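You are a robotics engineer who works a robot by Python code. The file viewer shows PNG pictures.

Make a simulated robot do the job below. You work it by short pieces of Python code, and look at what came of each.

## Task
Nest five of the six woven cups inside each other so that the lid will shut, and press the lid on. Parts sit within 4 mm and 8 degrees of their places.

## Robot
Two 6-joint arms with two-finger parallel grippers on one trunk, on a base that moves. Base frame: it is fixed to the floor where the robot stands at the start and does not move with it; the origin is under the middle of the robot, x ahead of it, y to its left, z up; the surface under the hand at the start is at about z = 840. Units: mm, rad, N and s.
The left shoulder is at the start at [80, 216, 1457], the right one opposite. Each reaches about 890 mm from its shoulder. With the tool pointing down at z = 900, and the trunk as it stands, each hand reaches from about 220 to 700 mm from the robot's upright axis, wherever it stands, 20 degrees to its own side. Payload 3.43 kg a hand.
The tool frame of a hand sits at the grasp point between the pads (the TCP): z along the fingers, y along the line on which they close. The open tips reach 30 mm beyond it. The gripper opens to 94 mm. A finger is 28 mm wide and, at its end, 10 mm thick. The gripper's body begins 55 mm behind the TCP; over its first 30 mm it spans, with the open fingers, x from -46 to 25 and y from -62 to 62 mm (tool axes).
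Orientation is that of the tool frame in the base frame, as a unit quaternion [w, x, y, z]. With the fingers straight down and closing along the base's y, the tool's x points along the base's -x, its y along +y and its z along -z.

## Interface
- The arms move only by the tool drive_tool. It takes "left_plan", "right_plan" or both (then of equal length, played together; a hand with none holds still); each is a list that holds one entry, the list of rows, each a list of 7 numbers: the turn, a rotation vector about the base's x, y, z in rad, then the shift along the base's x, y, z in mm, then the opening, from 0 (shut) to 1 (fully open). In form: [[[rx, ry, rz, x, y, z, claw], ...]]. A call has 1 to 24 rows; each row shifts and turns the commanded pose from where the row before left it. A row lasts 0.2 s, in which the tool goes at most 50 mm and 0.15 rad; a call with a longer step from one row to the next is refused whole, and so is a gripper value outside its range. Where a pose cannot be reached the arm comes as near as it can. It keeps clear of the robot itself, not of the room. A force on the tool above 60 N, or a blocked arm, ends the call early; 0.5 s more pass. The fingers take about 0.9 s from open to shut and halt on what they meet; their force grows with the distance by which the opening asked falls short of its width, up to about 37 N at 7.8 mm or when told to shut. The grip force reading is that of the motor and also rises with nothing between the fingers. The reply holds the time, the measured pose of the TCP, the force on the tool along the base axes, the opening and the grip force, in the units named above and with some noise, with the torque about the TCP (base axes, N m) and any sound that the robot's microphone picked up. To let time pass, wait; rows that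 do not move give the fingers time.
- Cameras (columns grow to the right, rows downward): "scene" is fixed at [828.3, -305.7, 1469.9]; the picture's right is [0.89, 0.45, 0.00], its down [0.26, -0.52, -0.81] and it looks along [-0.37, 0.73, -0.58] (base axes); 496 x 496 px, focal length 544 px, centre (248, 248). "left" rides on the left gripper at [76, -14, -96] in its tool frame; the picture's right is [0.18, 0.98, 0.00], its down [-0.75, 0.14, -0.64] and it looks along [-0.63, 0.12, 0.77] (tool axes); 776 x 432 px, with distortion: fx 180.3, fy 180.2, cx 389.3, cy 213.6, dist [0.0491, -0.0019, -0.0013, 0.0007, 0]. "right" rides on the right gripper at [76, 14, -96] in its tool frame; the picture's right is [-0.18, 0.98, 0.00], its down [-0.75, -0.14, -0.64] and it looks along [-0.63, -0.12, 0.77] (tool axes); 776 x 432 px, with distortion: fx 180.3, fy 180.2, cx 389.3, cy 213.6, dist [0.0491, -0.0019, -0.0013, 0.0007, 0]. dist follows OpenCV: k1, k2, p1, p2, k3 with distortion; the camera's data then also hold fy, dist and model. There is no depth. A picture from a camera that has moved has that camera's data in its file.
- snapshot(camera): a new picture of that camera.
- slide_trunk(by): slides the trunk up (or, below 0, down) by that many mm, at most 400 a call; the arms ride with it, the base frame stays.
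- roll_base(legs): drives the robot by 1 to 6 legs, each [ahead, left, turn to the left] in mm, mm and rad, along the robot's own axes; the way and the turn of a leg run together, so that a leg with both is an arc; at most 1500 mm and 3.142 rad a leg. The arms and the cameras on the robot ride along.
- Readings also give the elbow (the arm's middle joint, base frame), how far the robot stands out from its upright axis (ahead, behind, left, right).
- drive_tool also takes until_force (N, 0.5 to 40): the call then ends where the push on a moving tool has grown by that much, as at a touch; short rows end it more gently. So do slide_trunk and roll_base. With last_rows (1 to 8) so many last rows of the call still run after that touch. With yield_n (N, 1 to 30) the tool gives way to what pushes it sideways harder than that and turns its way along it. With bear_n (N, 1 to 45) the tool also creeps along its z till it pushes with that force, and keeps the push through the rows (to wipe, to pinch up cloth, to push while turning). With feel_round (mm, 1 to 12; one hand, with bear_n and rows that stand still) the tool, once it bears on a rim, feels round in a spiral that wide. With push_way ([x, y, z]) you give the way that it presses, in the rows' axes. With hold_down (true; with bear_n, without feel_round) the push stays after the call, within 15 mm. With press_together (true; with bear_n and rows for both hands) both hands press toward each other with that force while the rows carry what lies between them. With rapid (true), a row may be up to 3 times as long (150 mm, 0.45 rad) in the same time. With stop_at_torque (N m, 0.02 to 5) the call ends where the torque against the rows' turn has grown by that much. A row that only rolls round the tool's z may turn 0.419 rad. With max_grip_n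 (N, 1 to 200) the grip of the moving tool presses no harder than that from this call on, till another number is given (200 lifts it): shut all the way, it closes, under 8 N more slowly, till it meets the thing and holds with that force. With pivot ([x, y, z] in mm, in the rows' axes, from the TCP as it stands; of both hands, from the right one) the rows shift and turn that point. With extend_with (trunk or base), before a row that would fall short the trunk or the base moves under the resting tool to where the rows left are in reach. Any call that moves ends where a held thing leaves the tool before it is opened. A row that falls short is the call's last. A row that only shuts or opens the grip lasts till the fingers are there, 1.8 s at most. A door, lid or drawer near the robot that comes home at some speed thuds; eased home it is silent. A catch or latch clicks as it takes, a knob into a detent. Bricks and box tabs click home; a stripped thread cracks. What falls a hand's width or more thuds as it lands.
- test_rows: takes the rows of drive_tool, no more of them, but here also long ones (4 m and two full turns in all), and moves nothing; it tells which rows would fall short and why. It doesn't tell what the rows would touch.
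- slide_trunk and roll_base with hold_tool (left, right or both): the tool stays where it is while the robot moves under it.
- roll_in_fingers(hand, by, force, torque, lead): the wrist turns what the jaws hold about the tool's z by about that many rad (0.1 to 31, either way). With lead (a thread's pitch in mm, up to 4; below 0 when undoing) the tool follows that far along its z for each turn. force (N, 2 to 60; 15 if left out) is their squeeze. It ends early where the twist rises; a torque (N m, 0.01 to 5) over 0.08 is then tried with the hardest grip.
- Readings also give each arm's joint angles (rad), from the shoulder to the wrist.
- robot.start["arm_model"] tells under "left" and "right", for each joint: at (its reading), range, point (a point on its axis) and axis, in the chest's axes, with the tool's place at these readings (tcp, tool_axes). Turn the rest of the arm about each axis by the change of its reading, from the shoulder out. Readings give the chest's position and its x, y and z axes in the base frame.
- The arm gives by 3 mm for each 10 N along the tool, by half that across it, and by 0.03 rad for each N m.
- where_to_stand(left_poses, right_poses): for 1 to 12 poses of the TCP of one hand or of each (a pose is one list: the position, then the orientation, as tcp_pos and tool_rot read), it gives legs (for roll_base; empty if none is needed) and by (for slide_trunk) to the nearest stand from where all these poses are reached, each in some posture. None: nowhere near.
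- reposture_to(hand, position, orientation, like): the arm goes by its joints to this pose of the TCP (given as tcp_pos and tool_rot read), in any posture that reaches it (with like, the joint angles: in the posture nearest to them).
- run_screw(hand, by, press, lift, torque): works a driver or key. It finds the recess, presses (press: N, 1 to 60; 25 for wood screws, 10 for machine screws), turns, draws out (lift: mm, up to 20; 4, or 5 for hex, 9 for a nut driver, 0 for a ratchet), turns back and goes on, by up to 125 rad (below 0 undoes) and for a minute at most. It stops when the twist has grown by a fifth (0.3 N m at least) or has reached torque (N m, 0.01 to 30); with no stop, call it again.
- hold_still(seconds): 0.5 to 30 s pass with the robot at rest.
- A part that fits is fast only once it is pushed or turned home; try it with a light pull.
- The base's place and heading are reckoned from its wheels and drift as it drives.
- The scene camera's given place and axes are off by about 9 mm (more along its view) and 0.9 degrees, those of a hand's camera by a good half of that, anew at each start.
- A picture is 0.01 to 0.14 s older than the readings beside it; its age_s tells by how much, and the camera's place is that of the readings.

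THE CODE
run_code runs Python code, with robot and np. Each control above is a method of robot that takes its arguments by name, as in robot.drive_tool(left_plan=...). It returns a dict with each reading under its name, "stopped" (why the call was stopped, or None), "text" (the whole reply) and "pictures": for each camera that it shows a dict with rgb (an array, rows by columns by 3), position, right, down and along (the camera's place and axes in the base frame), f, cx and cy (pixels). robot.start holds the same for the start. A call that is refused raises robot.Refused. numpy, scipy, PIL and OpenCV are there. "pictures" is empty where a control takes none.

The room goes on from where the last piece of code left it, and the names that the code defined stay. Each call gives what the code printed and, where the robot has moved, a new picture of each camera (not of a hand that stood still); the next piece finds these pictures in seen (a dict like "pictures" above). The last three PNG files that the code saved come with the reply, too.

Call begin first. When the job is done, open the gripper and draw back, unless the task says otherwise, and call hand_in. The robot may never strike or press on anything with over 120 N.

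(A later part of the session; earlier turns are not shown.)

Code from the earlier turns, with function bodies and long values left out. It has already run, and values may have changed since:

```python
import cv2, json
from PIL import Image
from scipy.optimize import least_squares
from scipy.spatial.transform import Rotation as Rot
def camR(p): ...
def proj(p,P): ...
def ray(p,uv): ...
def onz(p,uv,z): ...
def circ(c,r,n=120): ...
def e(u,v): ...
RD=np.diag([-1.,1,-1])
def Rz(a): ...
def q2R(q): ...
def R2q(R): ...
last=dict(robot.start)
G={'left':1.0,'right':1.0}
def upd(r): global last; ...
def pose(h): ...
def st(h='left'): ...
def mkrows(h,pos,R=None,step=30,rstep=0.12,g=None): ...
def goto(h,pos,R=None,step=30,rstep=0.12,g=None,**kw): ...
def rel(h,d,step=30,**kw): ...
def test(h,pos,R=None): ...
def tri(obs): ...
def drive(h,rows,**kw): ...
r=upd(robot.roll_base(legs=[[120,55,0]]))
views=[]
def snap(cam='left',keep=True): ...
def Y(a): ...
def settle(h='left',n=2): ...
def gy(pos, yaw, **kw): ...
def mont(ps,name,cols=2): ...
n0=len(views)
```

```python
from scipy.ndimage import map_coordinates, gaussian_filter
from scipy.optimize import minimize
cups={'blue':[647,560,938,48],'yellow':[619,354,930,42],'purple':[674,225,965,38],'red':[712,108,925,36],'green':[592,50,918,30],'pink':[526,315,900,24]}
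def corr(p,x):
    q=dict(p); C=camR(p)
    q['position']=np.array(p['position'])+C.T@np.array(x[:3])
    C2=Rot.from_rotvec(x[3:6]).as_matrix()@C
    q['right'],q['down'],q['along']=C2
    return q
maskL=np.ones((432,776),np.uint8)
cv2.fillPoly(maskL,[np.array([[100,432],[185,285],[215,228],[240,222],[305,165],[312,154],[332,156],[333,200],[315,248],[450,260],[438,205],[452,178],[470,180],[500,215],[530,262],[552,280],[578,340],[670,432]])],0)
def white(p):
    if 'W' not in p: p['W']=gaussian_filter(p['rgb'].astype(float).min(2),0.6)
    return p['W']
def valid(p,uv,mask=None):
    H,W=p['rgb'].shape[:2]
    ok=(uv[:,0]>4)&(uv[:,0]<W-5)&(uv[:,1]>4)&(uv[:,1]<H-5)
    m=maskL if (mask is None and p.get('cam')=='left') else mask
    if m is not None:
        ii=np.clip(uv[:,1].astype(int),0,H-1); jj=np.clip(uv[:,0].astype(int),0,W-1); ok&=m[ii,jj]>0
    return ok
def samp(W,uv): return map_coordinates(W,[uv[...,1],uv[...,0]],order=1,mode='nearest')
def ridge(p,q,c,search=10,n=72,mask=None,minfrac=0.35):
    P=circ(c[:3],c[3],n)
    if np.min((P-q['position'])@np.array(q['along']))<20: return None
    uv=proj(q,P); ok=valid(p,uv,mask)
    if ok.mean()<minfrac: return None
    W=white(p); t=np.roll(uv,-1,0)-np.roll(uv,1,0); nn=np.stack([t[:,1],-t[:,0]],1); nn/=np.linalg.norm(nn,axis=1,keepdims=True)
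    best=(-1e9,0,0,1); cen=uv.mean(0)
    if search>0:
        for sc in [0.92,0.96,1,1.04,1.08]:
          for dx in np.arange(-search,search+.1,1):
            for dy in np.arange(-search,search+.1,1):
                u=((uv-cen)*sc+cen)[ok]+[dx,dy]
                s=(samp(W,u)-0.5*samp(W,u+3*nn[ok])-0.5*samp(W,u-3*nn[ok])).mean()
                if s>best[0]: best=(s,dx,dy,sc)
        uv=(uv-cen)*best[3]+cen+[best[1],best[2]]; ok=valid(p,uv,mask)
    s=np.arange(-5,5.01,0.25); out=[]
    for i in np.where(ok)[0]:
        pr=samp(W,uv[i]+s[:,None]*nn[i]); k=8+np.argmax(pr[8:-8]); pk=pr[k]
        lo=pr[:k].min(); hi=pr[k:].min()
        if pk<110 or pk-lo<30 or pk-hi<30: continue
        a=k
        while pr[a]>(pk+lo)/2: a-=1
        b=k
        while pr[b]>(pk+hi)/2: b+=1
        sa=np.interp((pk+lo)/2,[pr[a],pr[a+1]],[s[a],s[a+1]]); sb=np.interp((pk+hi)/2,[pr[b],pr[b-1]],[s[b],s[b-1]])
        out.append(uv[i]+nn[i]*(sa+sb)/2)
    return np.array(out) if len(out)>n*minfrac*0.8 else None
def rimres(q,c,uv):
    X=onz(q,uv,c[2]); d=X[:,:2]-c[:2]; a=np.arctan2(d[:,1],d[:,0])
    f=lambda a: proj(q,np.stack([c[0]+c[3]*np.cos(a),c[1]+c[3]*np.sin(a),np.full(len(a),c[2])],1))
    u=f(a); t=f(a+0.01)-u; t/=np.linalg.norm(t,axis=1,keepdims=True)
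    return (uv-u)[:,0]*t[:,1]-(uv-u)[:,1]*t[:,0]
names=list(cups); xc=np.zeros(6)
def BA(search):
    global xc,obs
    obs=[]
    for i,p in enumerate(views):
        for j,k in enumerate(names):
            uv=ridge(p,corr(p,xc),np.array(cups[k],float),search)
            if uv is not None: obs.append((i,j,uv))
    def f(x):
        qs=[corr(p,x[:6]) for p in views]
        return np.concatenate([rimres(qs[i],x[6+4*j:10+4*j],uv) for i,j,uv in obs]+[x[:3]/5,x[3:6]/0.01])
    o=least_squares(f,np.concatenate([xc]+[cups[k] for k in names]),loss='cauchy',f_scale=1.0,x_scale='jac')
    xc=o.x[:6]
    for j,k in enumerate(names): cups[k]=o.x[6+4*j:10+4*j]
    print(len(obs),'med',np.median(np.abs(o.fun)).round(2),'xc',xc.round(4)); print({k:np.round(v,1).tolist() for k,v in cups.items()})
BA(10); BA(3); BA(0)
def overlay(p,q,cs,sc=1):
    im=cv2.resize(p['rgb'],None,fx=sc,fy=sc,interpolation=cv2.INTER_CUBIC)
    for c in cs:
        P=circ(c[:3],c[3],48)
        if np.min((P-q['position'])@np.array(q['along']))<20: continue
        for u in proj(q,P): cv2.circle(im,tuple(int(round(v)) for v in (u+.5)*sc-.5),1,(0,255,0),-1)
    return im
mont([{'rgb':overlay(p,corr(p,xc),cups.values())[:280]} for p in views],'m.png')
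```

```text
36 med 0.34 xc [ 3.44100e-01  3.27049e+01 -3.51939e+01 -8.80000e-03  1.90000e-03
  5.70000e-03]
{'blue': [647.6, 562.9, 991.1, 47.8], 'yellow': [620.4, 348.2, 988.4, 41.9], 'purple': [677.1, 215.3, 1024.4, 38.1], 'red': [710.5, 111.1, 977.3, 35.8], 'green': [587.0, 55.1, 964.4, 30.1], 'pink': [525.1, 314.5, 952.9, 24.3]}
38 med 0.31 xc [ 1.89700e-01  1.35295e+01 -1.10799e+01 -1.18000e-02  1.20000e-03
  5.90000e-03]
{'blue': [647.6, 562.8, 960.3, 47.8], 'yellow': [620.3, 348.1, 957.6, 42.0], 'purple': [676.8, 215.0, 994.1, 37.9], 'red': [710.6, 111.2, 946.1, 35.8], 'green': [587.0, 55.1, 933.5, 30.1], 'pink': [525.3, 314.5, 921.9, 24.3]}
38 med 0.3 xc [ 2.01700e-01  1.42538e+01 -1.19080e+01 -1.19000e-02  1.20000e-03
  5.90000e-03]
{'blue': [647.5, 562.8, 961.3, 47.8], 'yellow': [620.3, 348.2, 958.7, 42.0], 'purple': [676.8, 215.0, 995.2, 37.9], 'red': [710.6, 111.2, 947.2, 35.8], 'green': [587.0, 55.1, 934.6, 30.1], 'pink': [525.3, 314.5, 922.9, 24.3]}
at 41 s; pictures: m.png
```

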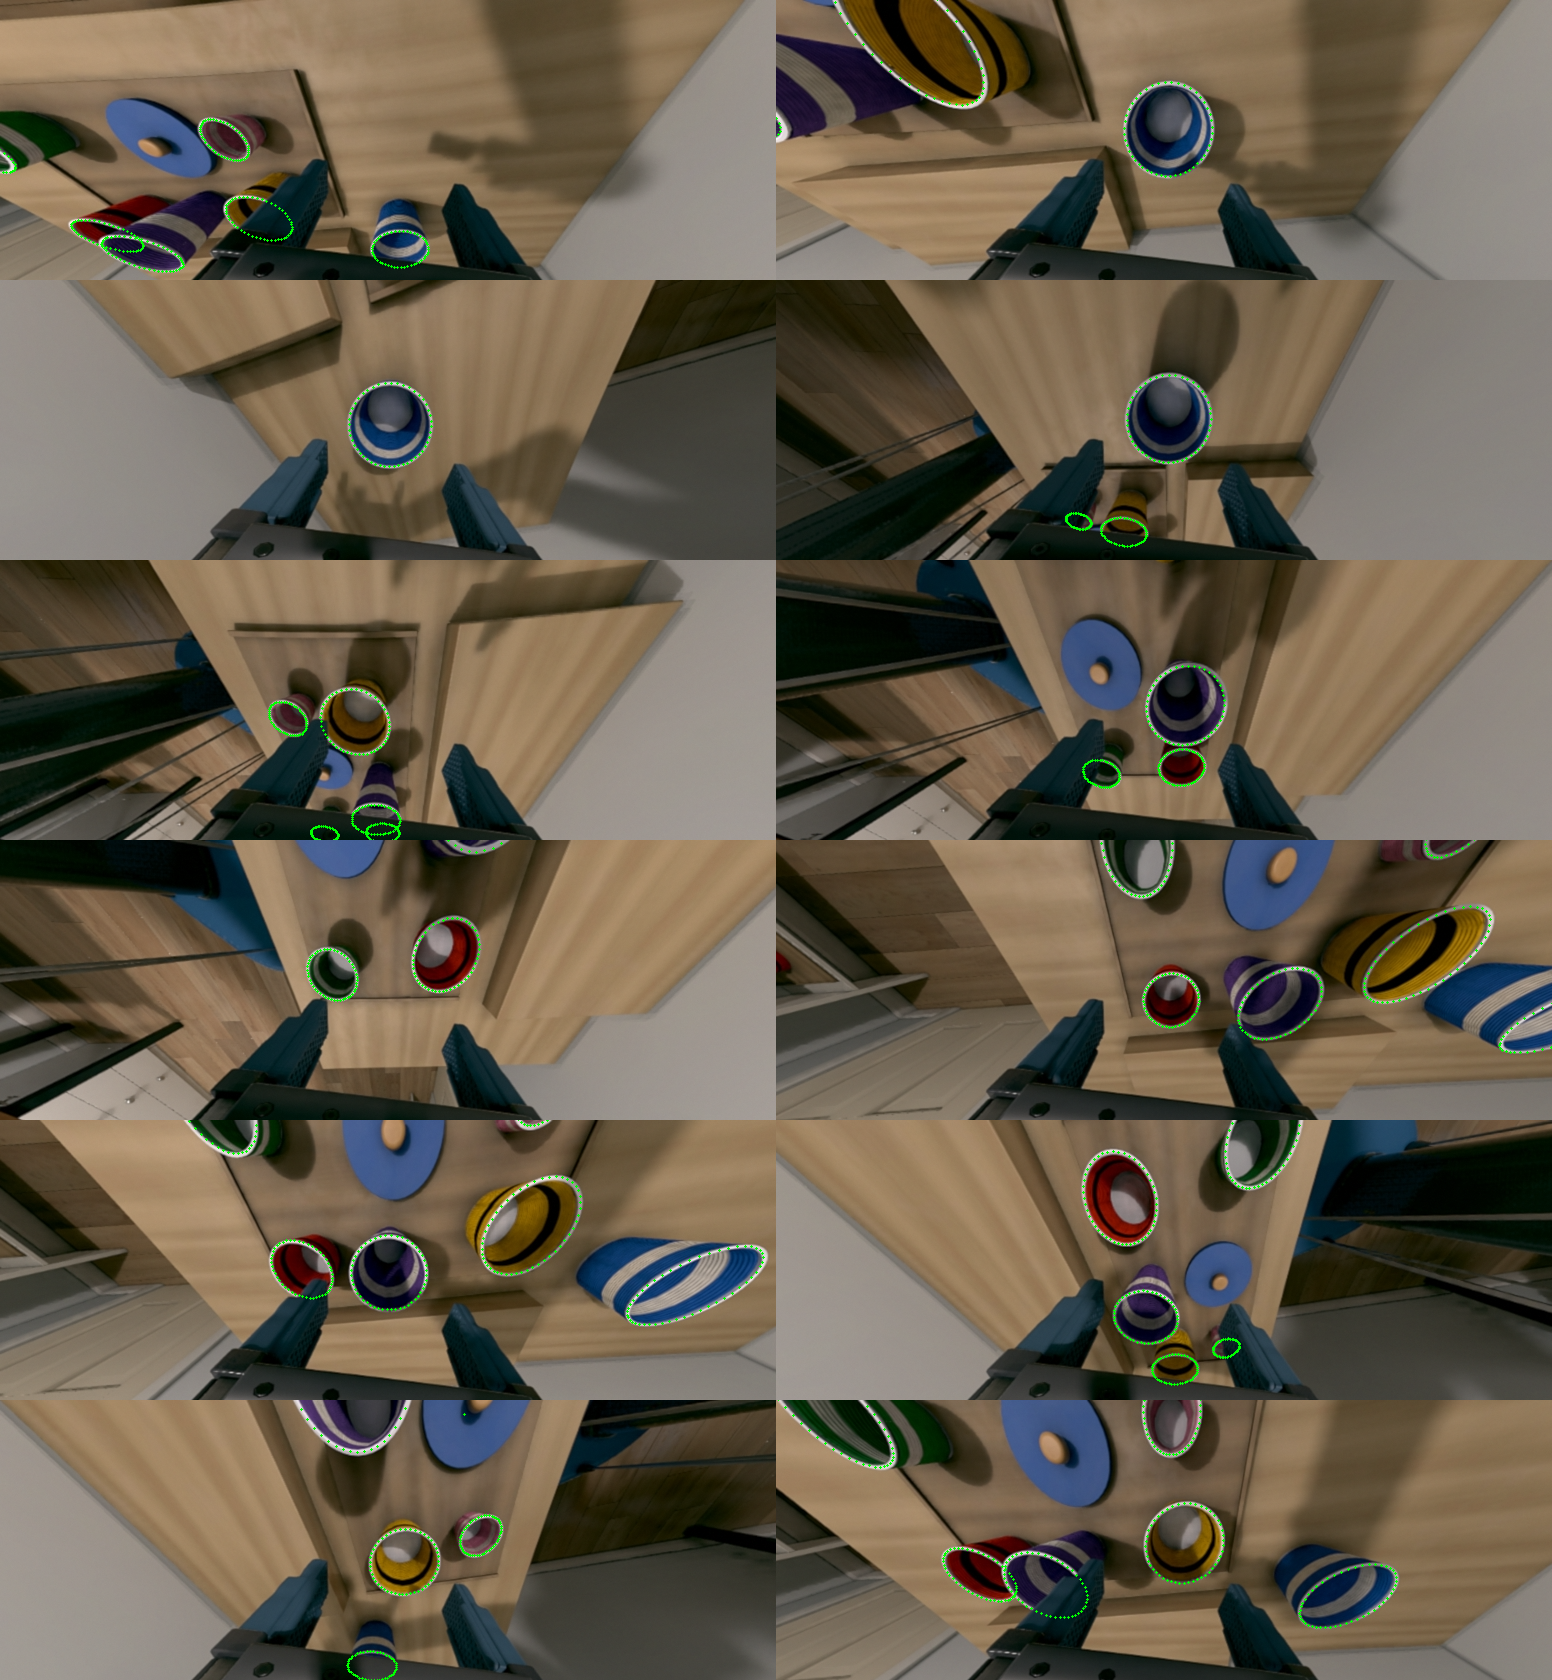

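```python
zc=camR(views[1])@views[1]['R'][:,2]   # tool z in camera axes
def BA(search,zoff=0):
    global xc,obs
    obs=[]
    for i,p in enumerate(views):
        for j,k in enumerate(names):
            uv=ridge(p,corr(p,xc),np.array(cups[k],float),search)
            if uv is not None: obs.append((i,j,uv))
    def f(x):
        qs=[corr(p,x[:6]) for p in views]
        return np.concatenate([rimres(qs[i],x[6+4*j:10+4*j],uv) for i,j,uv in obs]+[x[:3]/5,x[3:6]/0.01]+[np.full(200,(x[:3]@zc-zoff)*1.0)])
    d=zoff-xc[:3]@zc; x0=xc.copy(); x0[:3]+=d*zc
    o=least_squares(f,np.concatenate([x0]+[np.array(cups[k])-[0,0,d,0] for k in names]),loss='soft_l1',f_scale=0.7,x_scale='jac')
    xc=o.x[:6]
    for j,k in enumerate(names): cups[k]=o.x[6+4*j:10+4*j]
    print(len(obs),'med',np.median(np.abs(o.fun)).round(2),'xc',xc.round(4)); print({k:np.round(v,1).tolist() for k,v in cups.items()})
BA(0)
V=[corr(p,xc) for p in views]
print('tray corner far',tri([(V[1],[319,120]),(V[4],[417,72]),(V[2],[368,23]),(V[0],[344,215])]))
print('box corner top',tri([(V[1],[332,146]),(V[4],[449,63]),(V[2],[337,43])]))
# rectified finger faces
def rect(p,q,O,U,Vv,ur,vr,sc):
    u,v=np.meshgrid(np.arange(ur[0],ur[1],1/sc),np.arange(vr[0],vr[1],1/sc))
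    P=np.array(O)+u[...,None]*np.array(U)+v[...,None]*np.array(Vv)
    uv=proj(q,P.reshape(-1,3)).reshape(*u.shape,2).astype(np.float32)
    im=cv2.remap(p['rgb'],uv[...,0],uv[...,1],cv2.INTER_CUBIC)
    return im
def grid(im,ur,vr,sc,stp=10):
    im=im.copy()
    for a in np.arange(np.ceil(ur[0]/stp)*stp,ur[1],stp):
        x=int((a-ur[0])*sc); im[::4,x]=(255,255,0); cv2.putText(im,str(int(a)),(x+2,12),0,0.4,(255,255,255))
    for a in np.arange(np.ceil(vr[0]/stp)*stp,vr[1],stp):
        y=int((a-vr[0])*sc); im[y,::4]=(255,255,0); cv2.putText(im,str(int(a)),(2,y-2),0,0.4,(255,255,255))
    return im
p=views[2]; q=V[2]; R=p['R']
im=rect(p,q,p['tcp']+14*R[:,0],R[:,1],R[:,2],(-80,80),(-60,45),8)
im=np.clip(im*1.5,0,255).astype(np.uint8)
Image.fromarray(grid(im,(-80,80),(-60,45),8)).save('f.png')
gy([720,30,1100],-1.1,g=0.3); settle(n=4); st()
ps=snap('scene',False)
u=proj(ps,pose('left')[0])[0].astype(int); print(u)
Image.fromarray(ps['rgb']).crop((u[0]-80,u[1]-100,u[0]+80,u[1]+60)).resize((960,960),Image.LANCZOS).save('s.png')
```

```text
38 med 0.28 xc [ 2.2600e-01  2.5755e+00  2.1554e+00 -1.2200e-02  1.5000e-03  5.7000e-03]
{'blue': [647.6, 562.8, 943.0, 47.8], 'yellow': [620.4, 348.2, 940.3, 42.0], 'purple': [676.9, 215.1, 976.9, 38.0], 'red': [710.5, 111.2, 928.9, 35.8], 'green': [586.9, 55.2, 916.3, 30.1], 'pink': [525.3, 314.5, 904.6, 24.3]}
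tray corner far (array([675.68479322, 451.59187056, 839.84821753]), [[-1.2, 0.0], [1.2, 0.1], [1.1, -1.0], [1.0, -0.2]])
box corner top (array([716.35004428, 469.68059614, 828.90021397]), [[0.1, 0.2], [1.6, 1.1], [2.3, 0.6]])
t 44.3 stop None pos [720.8, 30.2, 1099.7] rot [0.001, 0.525, 0.851, -0.004] F [-0.2, 1.0, -0.6] T [0.01, 0.0, -0.03] gap 27.9 gf 0.1
[308 354]
at 44 s; pictures: scene, left, f.png, s.png
```

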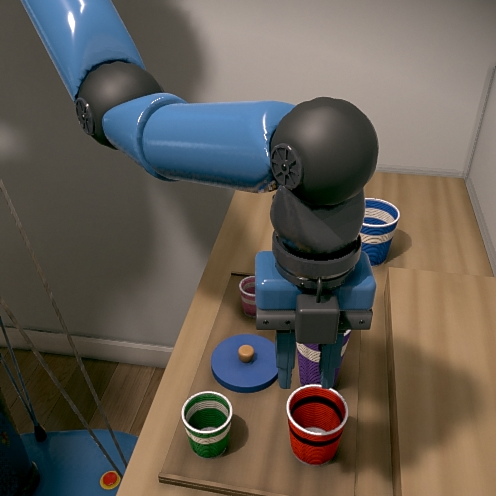

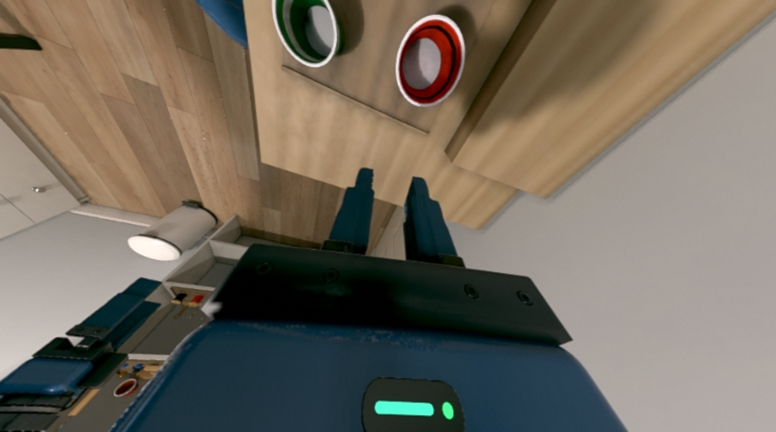

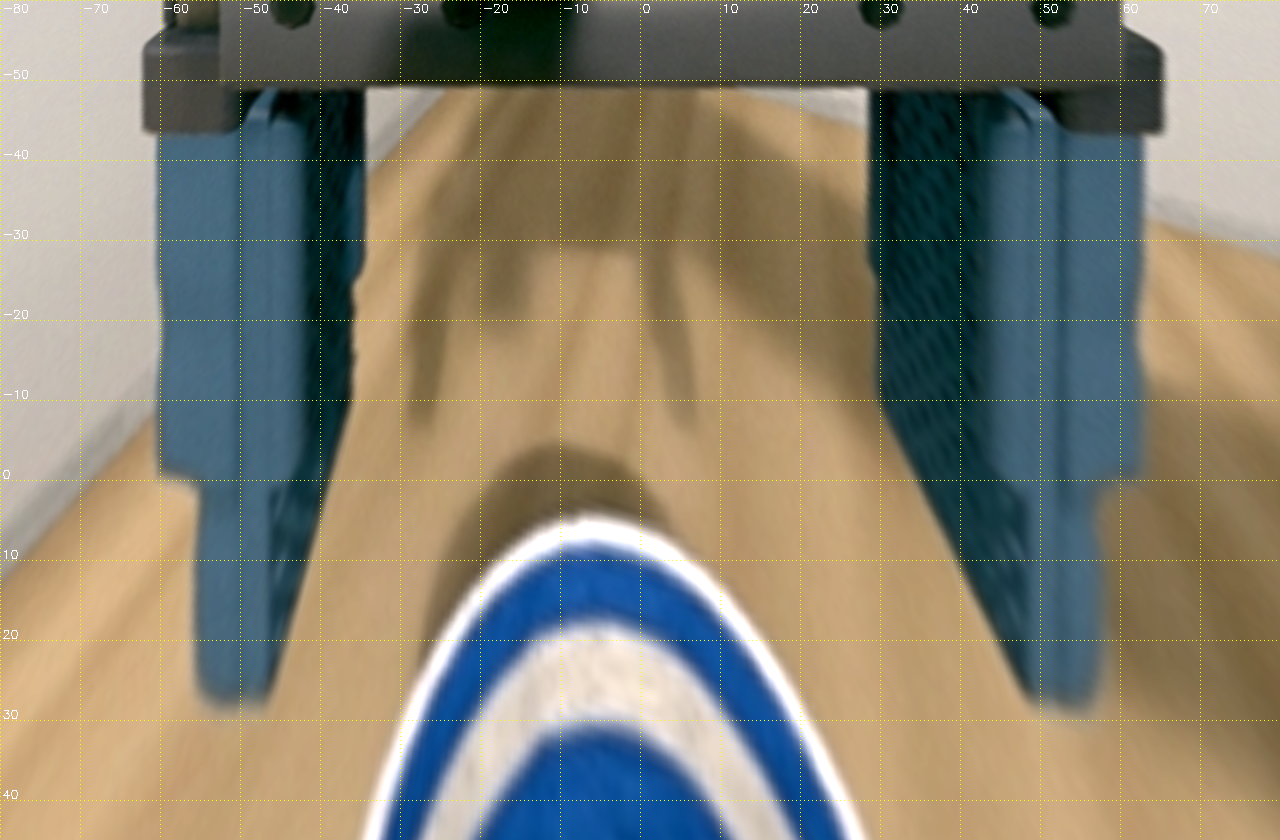

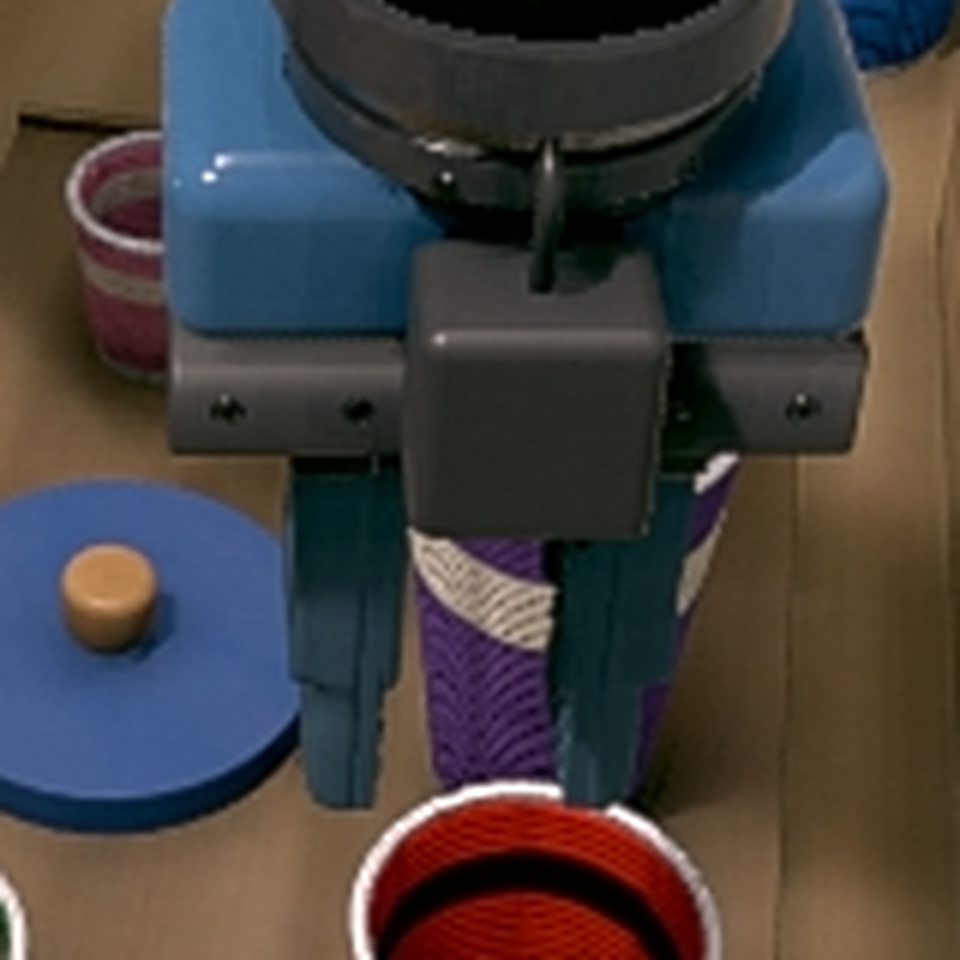

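```python
tiles=[]
for k,i,z in [('blue',1,842),('yellow',11,851),('red',9,851),('green',7,851),('pink',11,851),('purple',5,851)]:
    c=cups[k]
    im=rect(views[i],V[i],[c[0],c[1],z],[0,-1,0],[-1,0,0],(-60,60),(-60,60),4)
    tiles.append({'rgb':grid(im,(-60,60),(-60,60),4)})
mont(tiles,'m.png',3)
# side views: plane through the cup's axis, facing the camera
tiles=[]
for k,i in [('blue',11),('blue',0),('yellow',7),('red',0),('green',11),('pink',0)]:
    c=cups[k]; d=np.array([c[0],c[1],0])-V[i]['position']; d[2]=0; d/=np.linalg.norm(d); U=np.cross(d,[0,0,1])
    im=rect(views[i],V[i],[c[0],c[1],c[2]],U,[0,0,-1],(-60,60),(-20,130),4)
    tiles.append({'rgb':grid(im,(-60,60),(-20,130),4)})
mont(tiles,'m2.png',3)
tiles=[]
for i in [5,9,11,0,7,8]:
    im=rect(views[i],V[i],[568,198,861],[0,-1,0],[-1,0,0],(-65,65),(-65,65),4)
    tiles.append({'rgb':grid(im,(-65,65),(-65,65),4)})
mont(tiles,'m3.png',3)
```

```text
at 44 s; pictures: m.png, m2.png, m3.png
```

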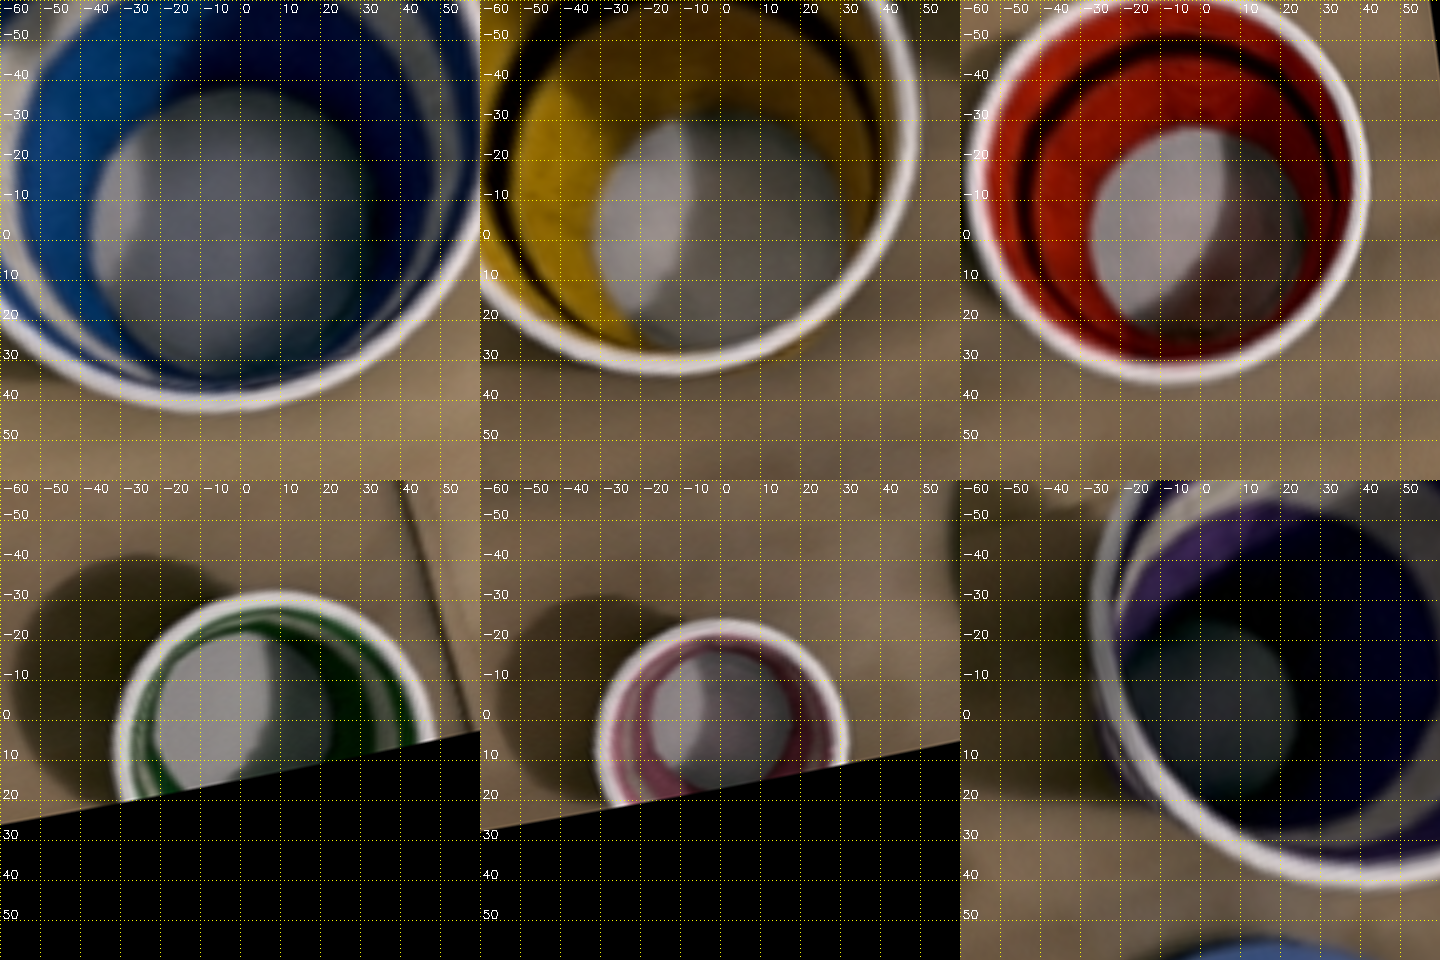

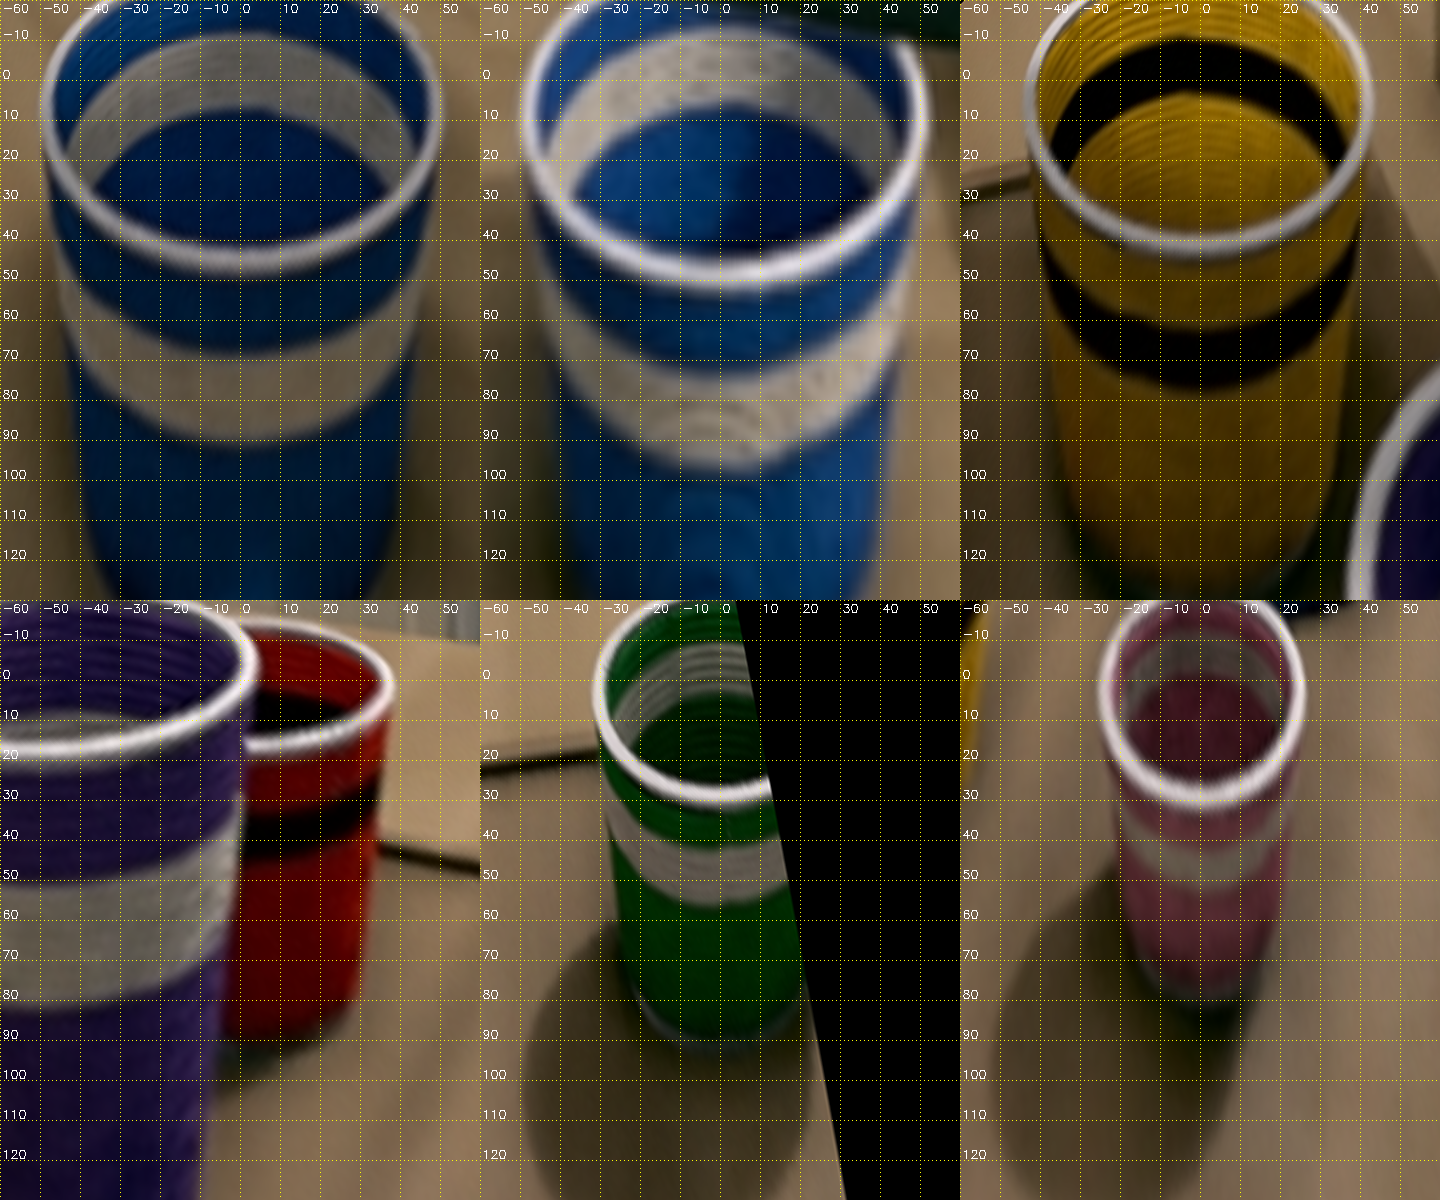

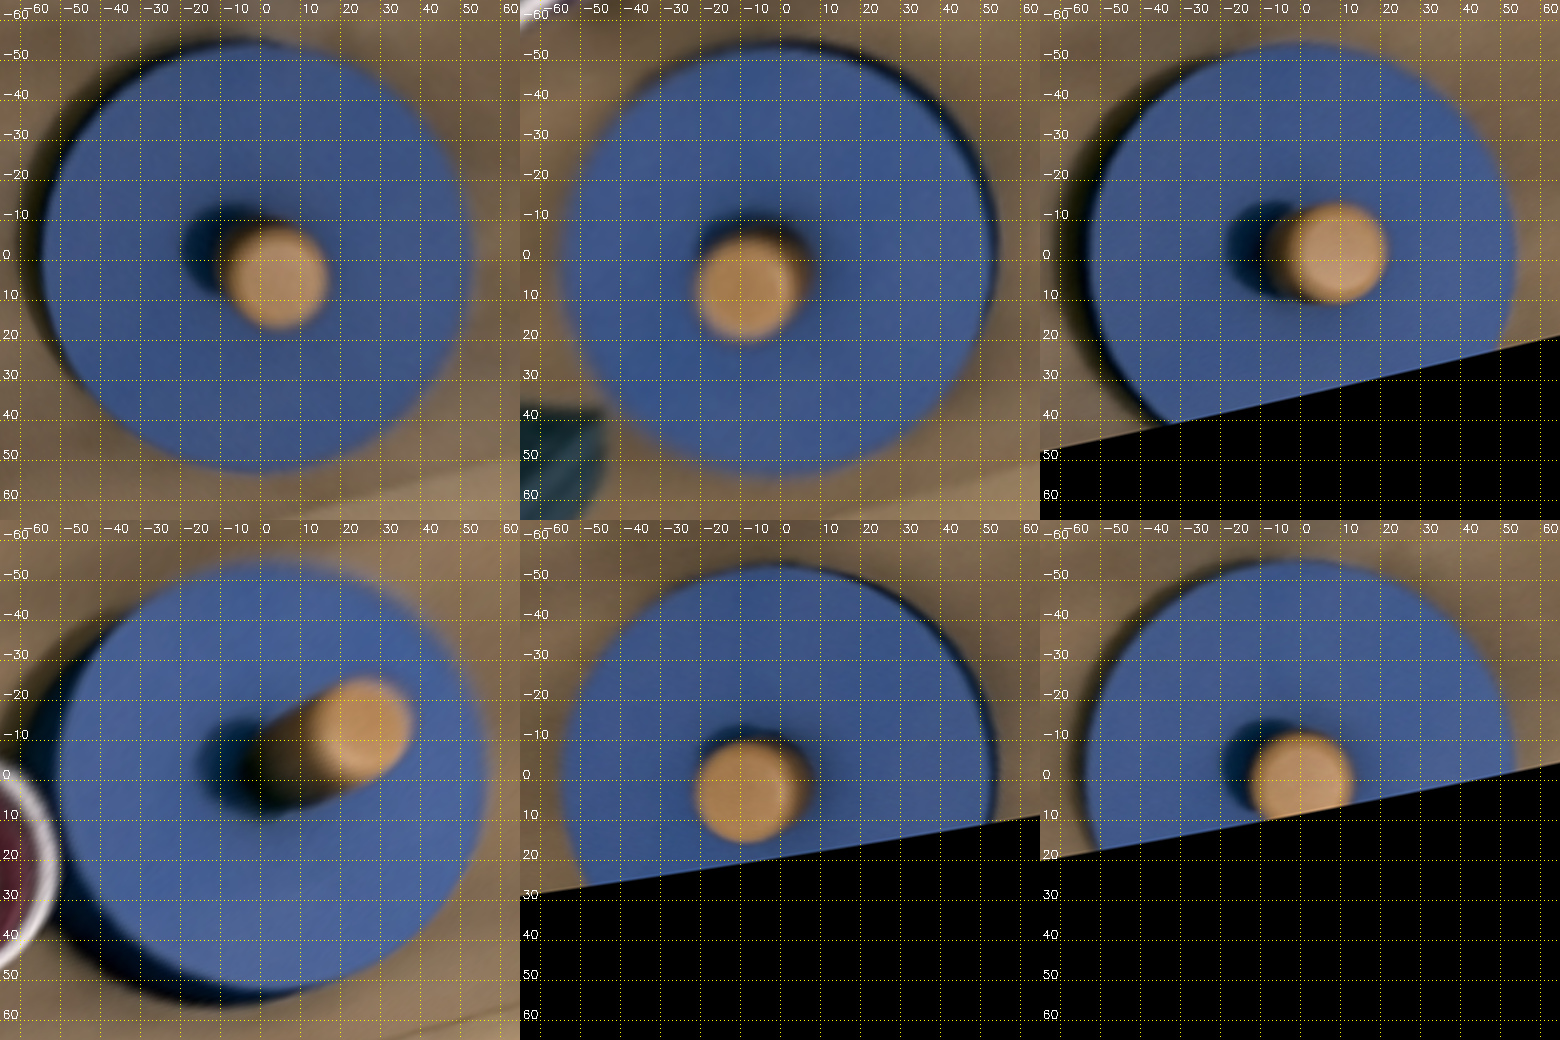

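```python
def meas(h='left',n=3):
    P=[];Q=[]
    for i in range(n):
        r=robot.snapshot(camera=h)
        if h+'_tcp_pos' not in r: break
        upd(r); P.append(r[h+'_tcp_pos'])
    if P: last[h+'_tcp_pos']=np.mean(P,0).round(2).tolist()
    return pose(h)
def fine(pos,R,tol=0.7,it=3,h='left'):
    for i in range(it):
        p,R0=meas(h)
        if np.linalg.norm(p-pos)<tol and np.linalg.norm(Rot.from_matrix(R@R0.T).as_rotvec())<0.006: break
        rows=mkrows(h,pos,R); drive(h,rows+[[0,0,0,0,0,0,G[h]]])
    meas(h)
print(robot.snapshot(camera='left')['text'])
c=cups['yellow']
gy([c[0],c[1],1050],0,g=35/94); 
goto('left',[c[0],c[1],985],Y(0),step=20); fine([c[0],c[1],985],Y(0)); st()
def crop(p,P,half=70,sc=6,name=None):
    u=proj(p,P)[0].astype(int)
    im=Image.fromarray(p['rgb']).crop((u[0]-half,u[1]-half,u[0]+half,u[1]+half)).resize((2*half*sc,2*half*sc),Image.LANCZOS)
    if name: im.save(name)
    return np.array(im)
p=snap(keep=False)
Image.fromarray(overlay(p,corr(p,xc),[c],3)[:900,700:1700]).save('o.png')
```

```text
taken
t 50.2 stop None pos [621.1, 348.9, 983.9] rot [-0.002, 0.0, 1.0, 0.0] F [-0.1, 0.0, 0.2] T [0.02, 0.0, -0.01] gap 34.7 gf 0.0
at 50 s; pictures: scene, left, o.png
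```

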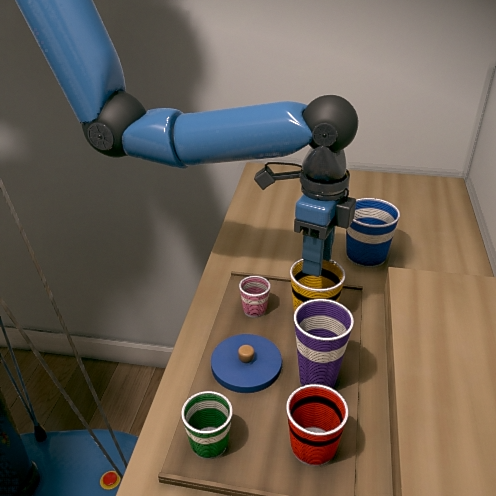

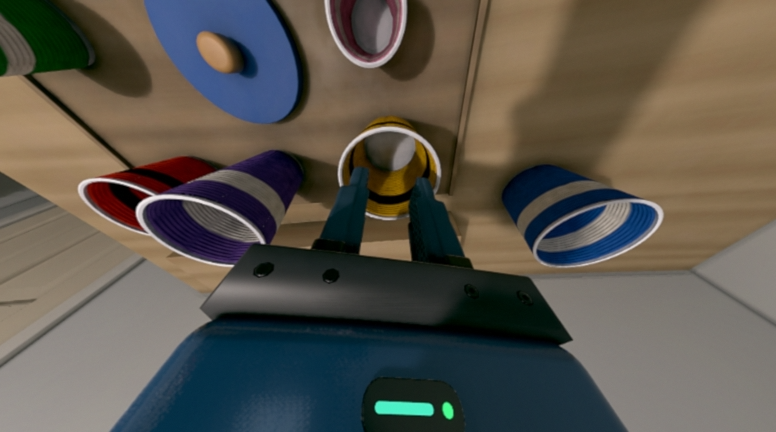

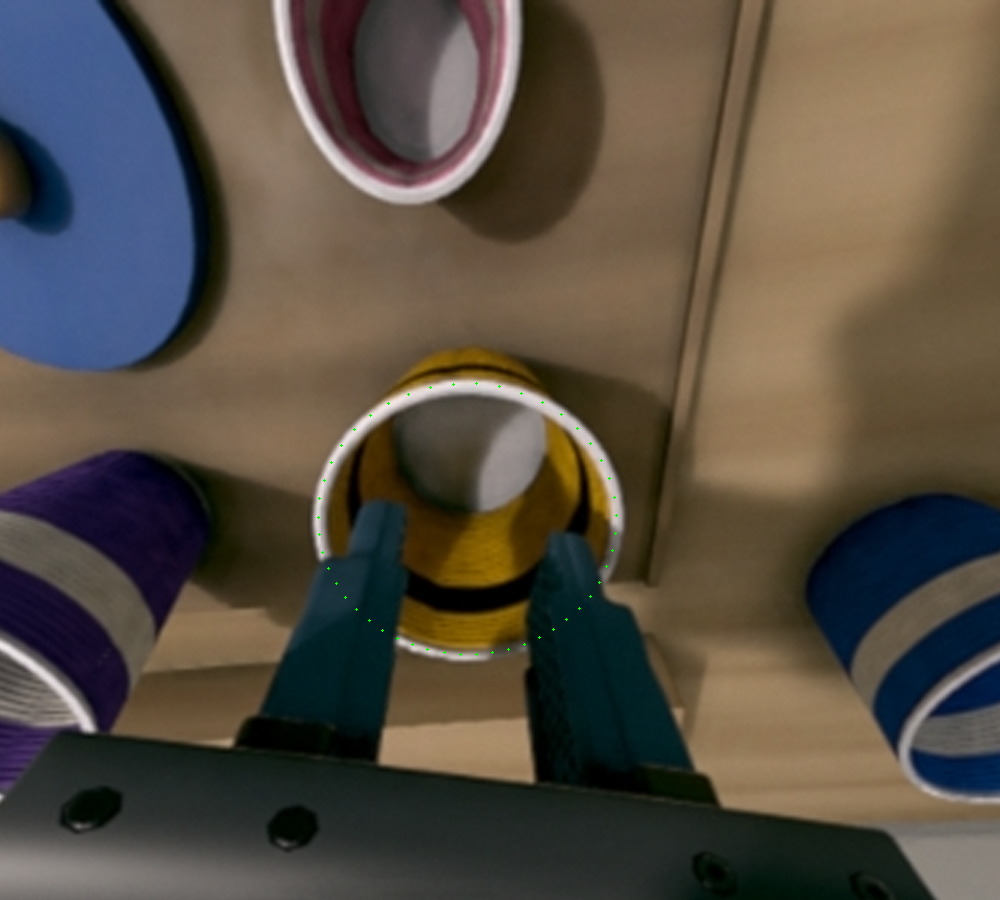

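```python
def meas(h='left',n=3): return pose(h)
def grip(mm,h='left',n=3):
    return drive(h,[[0,0,0,0,0,0,mm/94]]*n)
goto('left',[c[0],c[1],948],Y(0),step=10,until_force=4); settle(); st()
for g in [46,50,54]:
    grip(g); st()
```

```text
t 52.5 stop None pos [617.2, 347.2, 949.2] rot [0.005, 0.0, 1.0, 0.0] F [0.1, -0.1, 0.6] T [0.03, 0.0, 0.02] gap 34.7 gf 0.1
t 53.5 stop None pos [617.7, 346.8, 946.9] rot [0.004, 0.0, 1.0, 0.0] F [-0.9, 0.0, 0.8] T [-0.01, 0.03, 0.0] gap 45.9 gf 0.0
t 54.5 stop None pos [617.4, 346.3, 948.2] rot [0.004, 0.0, 1.0, 0.0] F [0.1, -0.4, -0.5] T [0.01, 0.02, 0.01] gap 49.4 gf 0.0
t 55.5 stop None pos [617.6, 346.2, 948.0] rot [0.004, 0.0, 1.0, -0.001] F [0.2, 0.0, 0.5] T [-0.02, 0.01, 0.0] gap 51.6 gf 0.2
at 56 s; pictures: scene, left
```

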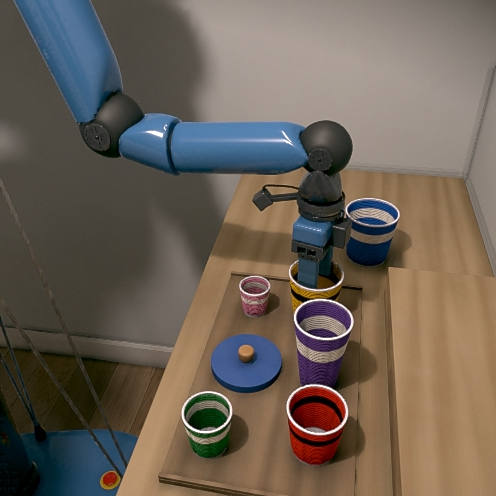

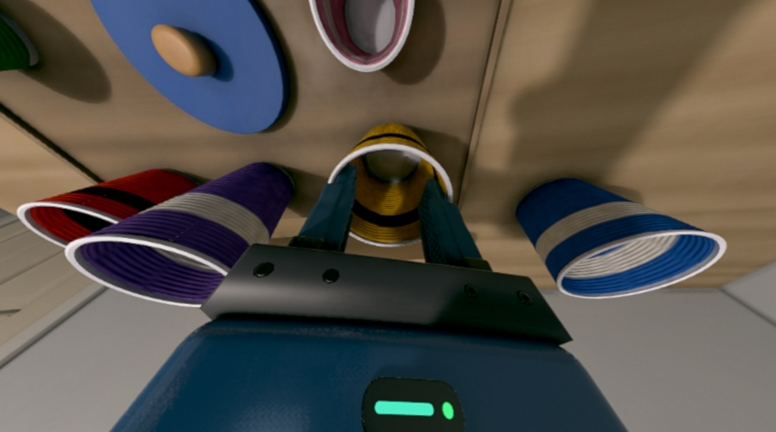

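```python
Ctool=camR(views[1])@views[1]['R']   # rows: camera axes in the tool frame
ptool=views[1]['R'].T@(views[1]['position']-views[1]['tcp'])
Ct=np.mean([camR(p)@p['R'] for p in views],0); pt=np.mean([p['R'].T@(p['position']-p['tcp']) for p in views],0)
u_,s_,vt_=np.linalg.svd(Ct); Ct=u_@vt_
print(Ct.round(3),pt.round(1))
def toolcam(p):
    # camera in a frame fixed to the tool, axes as the base's at yaw 0, origin at the TCP
    q=dict(p); C=Ct@RD.T; q['position']=RD@pt; q['right'],q['down'],q['along']=C
    return corr(q,xc)
def fmask(p,gap):
    q=toolcam(p); m=np.ones((432,776),np.uint8)
    cv2.fillPoly(m,[np.array([[100,432],[185,285],[215,240],[250,238],[535,272],[578,340],[670,432]])],0)
    for s in (1,-1):
        for (x0,y0,y1,z0,z1) in [(15,-1,11,-1,31),(16,-4,17,-55,2)]:
            P=np.array([[x,s*(gap/2+y),-z] for x in(-x0,x0) for y in (y0,y1) for z in (z0,z1)])
            cv2.fillConvexPoly(m,cv2.convexHull(proj(q,P).astype(np.int32)),0)
    return cv2.erode(m,np.ones((3,3),np.uint8))
def tcirc(x,r,a):
    Rm=Rot.from_rotvec([x[3],x[4],0]).as_matrix()
    return np.array(x[:3])+np.stack([r*np.cos(a),r*np.sin(a),0*a],1)@Rm.T
def fitrim(p,q,c,mask,search=5,tilt=True,fixz=False):
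    c=np.array(c,float); uv=ridge(p,q,c,search,n=120,mask=mask,minfrac=0.2)
    if uv is None: return None
    a=np.linspace(0,2*np.pi,721)
    def f(x):
        U=proj(q,tcirc(x,c[3],a)); D=((uv[:,None]-U[None,:-1])**2).sum(2); i=D.argmin(1)
        t=U[i+1]-U[i]; t/=np.linalg.norm(t,axis=1,keepdims=True); d=uv-U[i]
        return np.concatenate([d[:,0]*t[:,1]-d[:,1]*t[:,0],x[3:]*(1 if tilt else 1000),[(x[2]-c[2])*(10 if fixz else 0)]])
    o=least_squares(f,[*c[:3],0,0],loss='soft_l1',f_scale=0.5,x_scale=[1,1,1,.02,.02],diff_step=None)
    return o.x.round(3),len(uv),float(np.median(np.abs(o.fun)).round(2))
def held(k,dz=-8):
    p=snap(keep=False); q=toolcam(p); m=fmask(p,last['left_finger_gap'])
    c=[0,0,dz,cups[k][3]]
    a=fitrim(p,q,c,m); b=fitrim(p,q,c,m,tilt=False); print('in hand',a,b)
    return p,q,a,b
held('yellow')
grip(55.5*1.0+1.5) ; st()
rel('left',[0,0,15],step=5); settle(); st()
p,q,a,b=held('yellow')
ps=snap('scene',False)
Image.fromarray(np.hstack([crop(ps,[620,348,930]),crop(p,last['left_tcp_pos']-np.array([0,0,20.]))])).save('o.png')
```

```text
[[ 0.184  0.983  0.   ]
 [-0.753  0.141 -0.642]
 [-0.631  0.118  0.767]] [ 77.3 -14.7 -95. ]
in hand (array([ 1.366, -0.598, -7.179,  0.01 ,  0.01 ]), 59, 0.06) (array([ 1.575, -0.515, -7.698,  0.   ,  0.   ]), 59, 0.11)
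t 60.1 stop None pos [616.3, 348.7, 949.3] rot [0.004, 0.0, 1.0, -0.001] F [-0.3, 0.7, 0.1] T [-0.02, 0.0, -0.03] gap 52.9 gf 0.1
t 61.5 stop None pos [617.6, 347.8, 962.9] rot [0.004, 0.0, 1.0, 0.0] F [-0.7, -0.2, -0.3] T [0.0, 0.0, -0.05] gap 52.9 gf 0.1
in hand (array([ 1.457, -0.608, -7.154,  0.009,  0.008]), 56, 0.07) (array([ 1.644, -0.531, -7.612,  0.   ,  0.   ]), 56, 0.09)
at 62 s; pictures: scene, left, o.png
```

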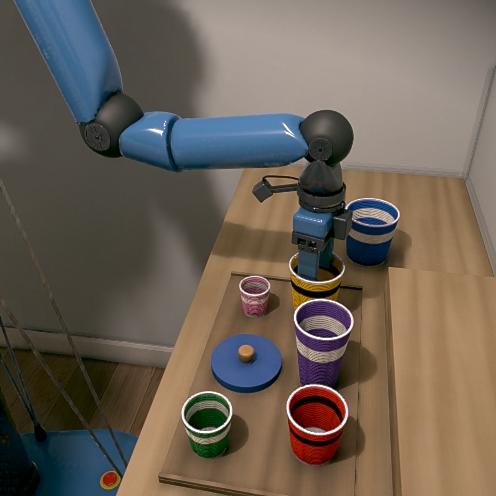

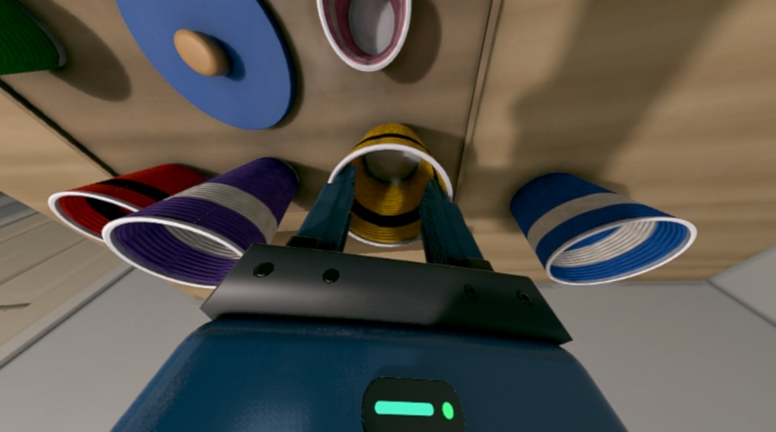

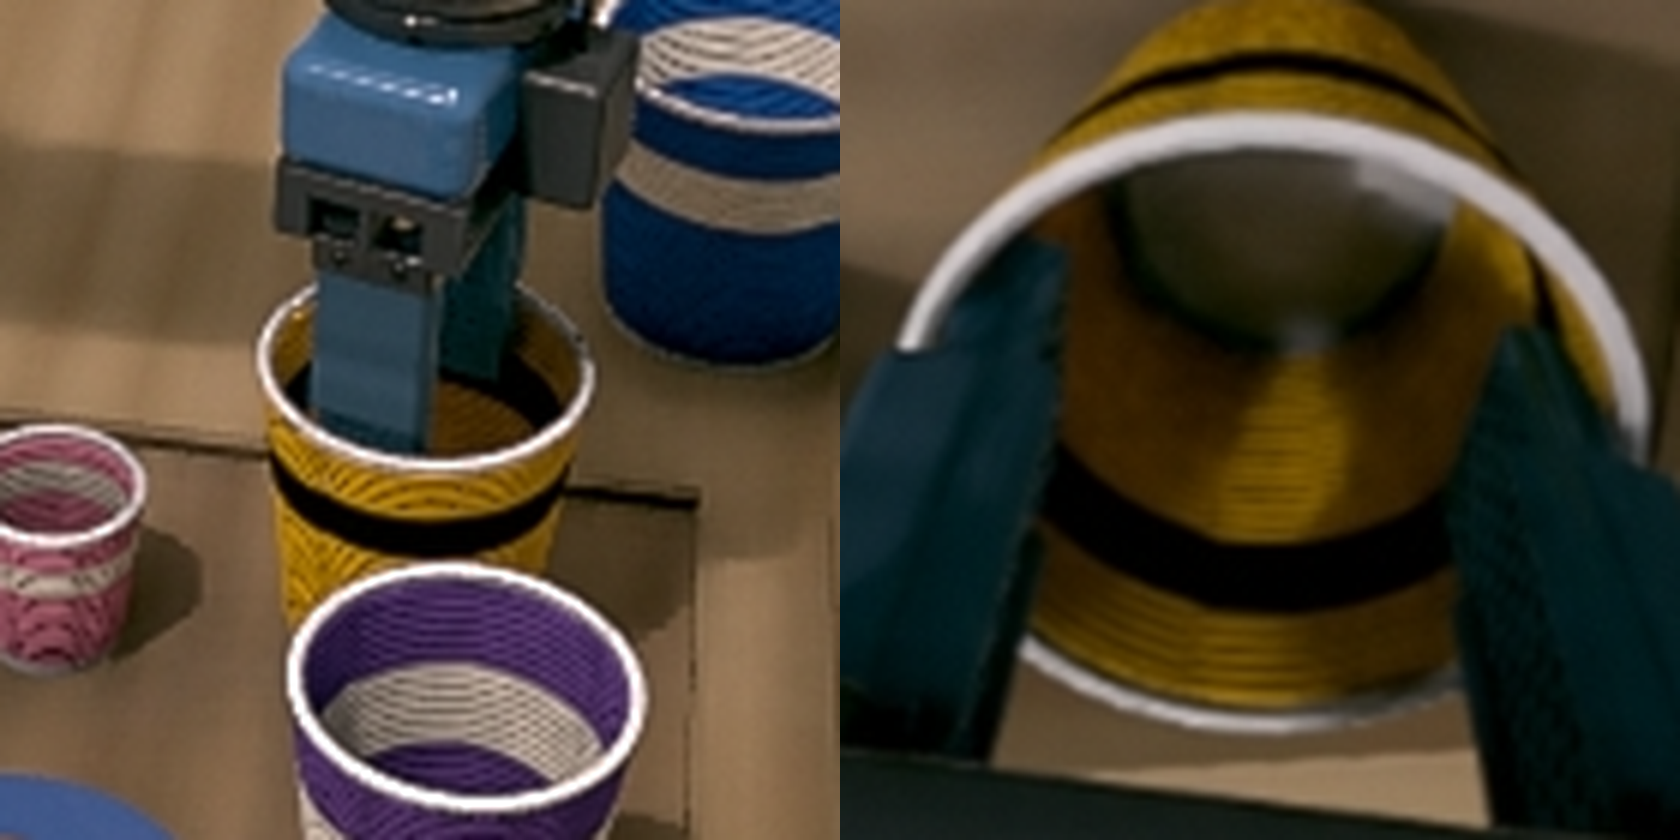

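```python
B=cups['blue'].copy()
goto('left',[620,350,1035],Y(0),step=15)
goto('left',[636,450,1065],Y(0),step=20)
goto('left',[B[0]-1,B[1]+0.5,1062],Y(0),step=20); settle(); st()
p,q,a,b=held('yellow')
m=fmask(p,last['left_finger_gap'])
pw=corr(p,xc); print('cam tcp',pw['position'].round(1))
Image.fromarray(overlay(p,pw,[B],3)[100:900,700:1700]).save('o.png')
```

```text
t 66.9 stop None pos [648.3, 563.3, 1061.8] rot [0.0, 0.0, 1.0, -0.003] F [0.4, 0.8, 0.7] T [0.0, 0.0, 0.02] gap 53.3 gf 0.0
in hand (array([ 1.446e+00, -6.880e-01, -7.203e+00,  1.100e-02,  7.000e-03]), 55, 0.05) (array([ 1.613, -0.622, -7.625,  0.   ,  0.   ]), 55, 0.08)
cam tcp [ 573.4  549.9 1156.2]
at 67 s; pictures: scene, left, o.png
```

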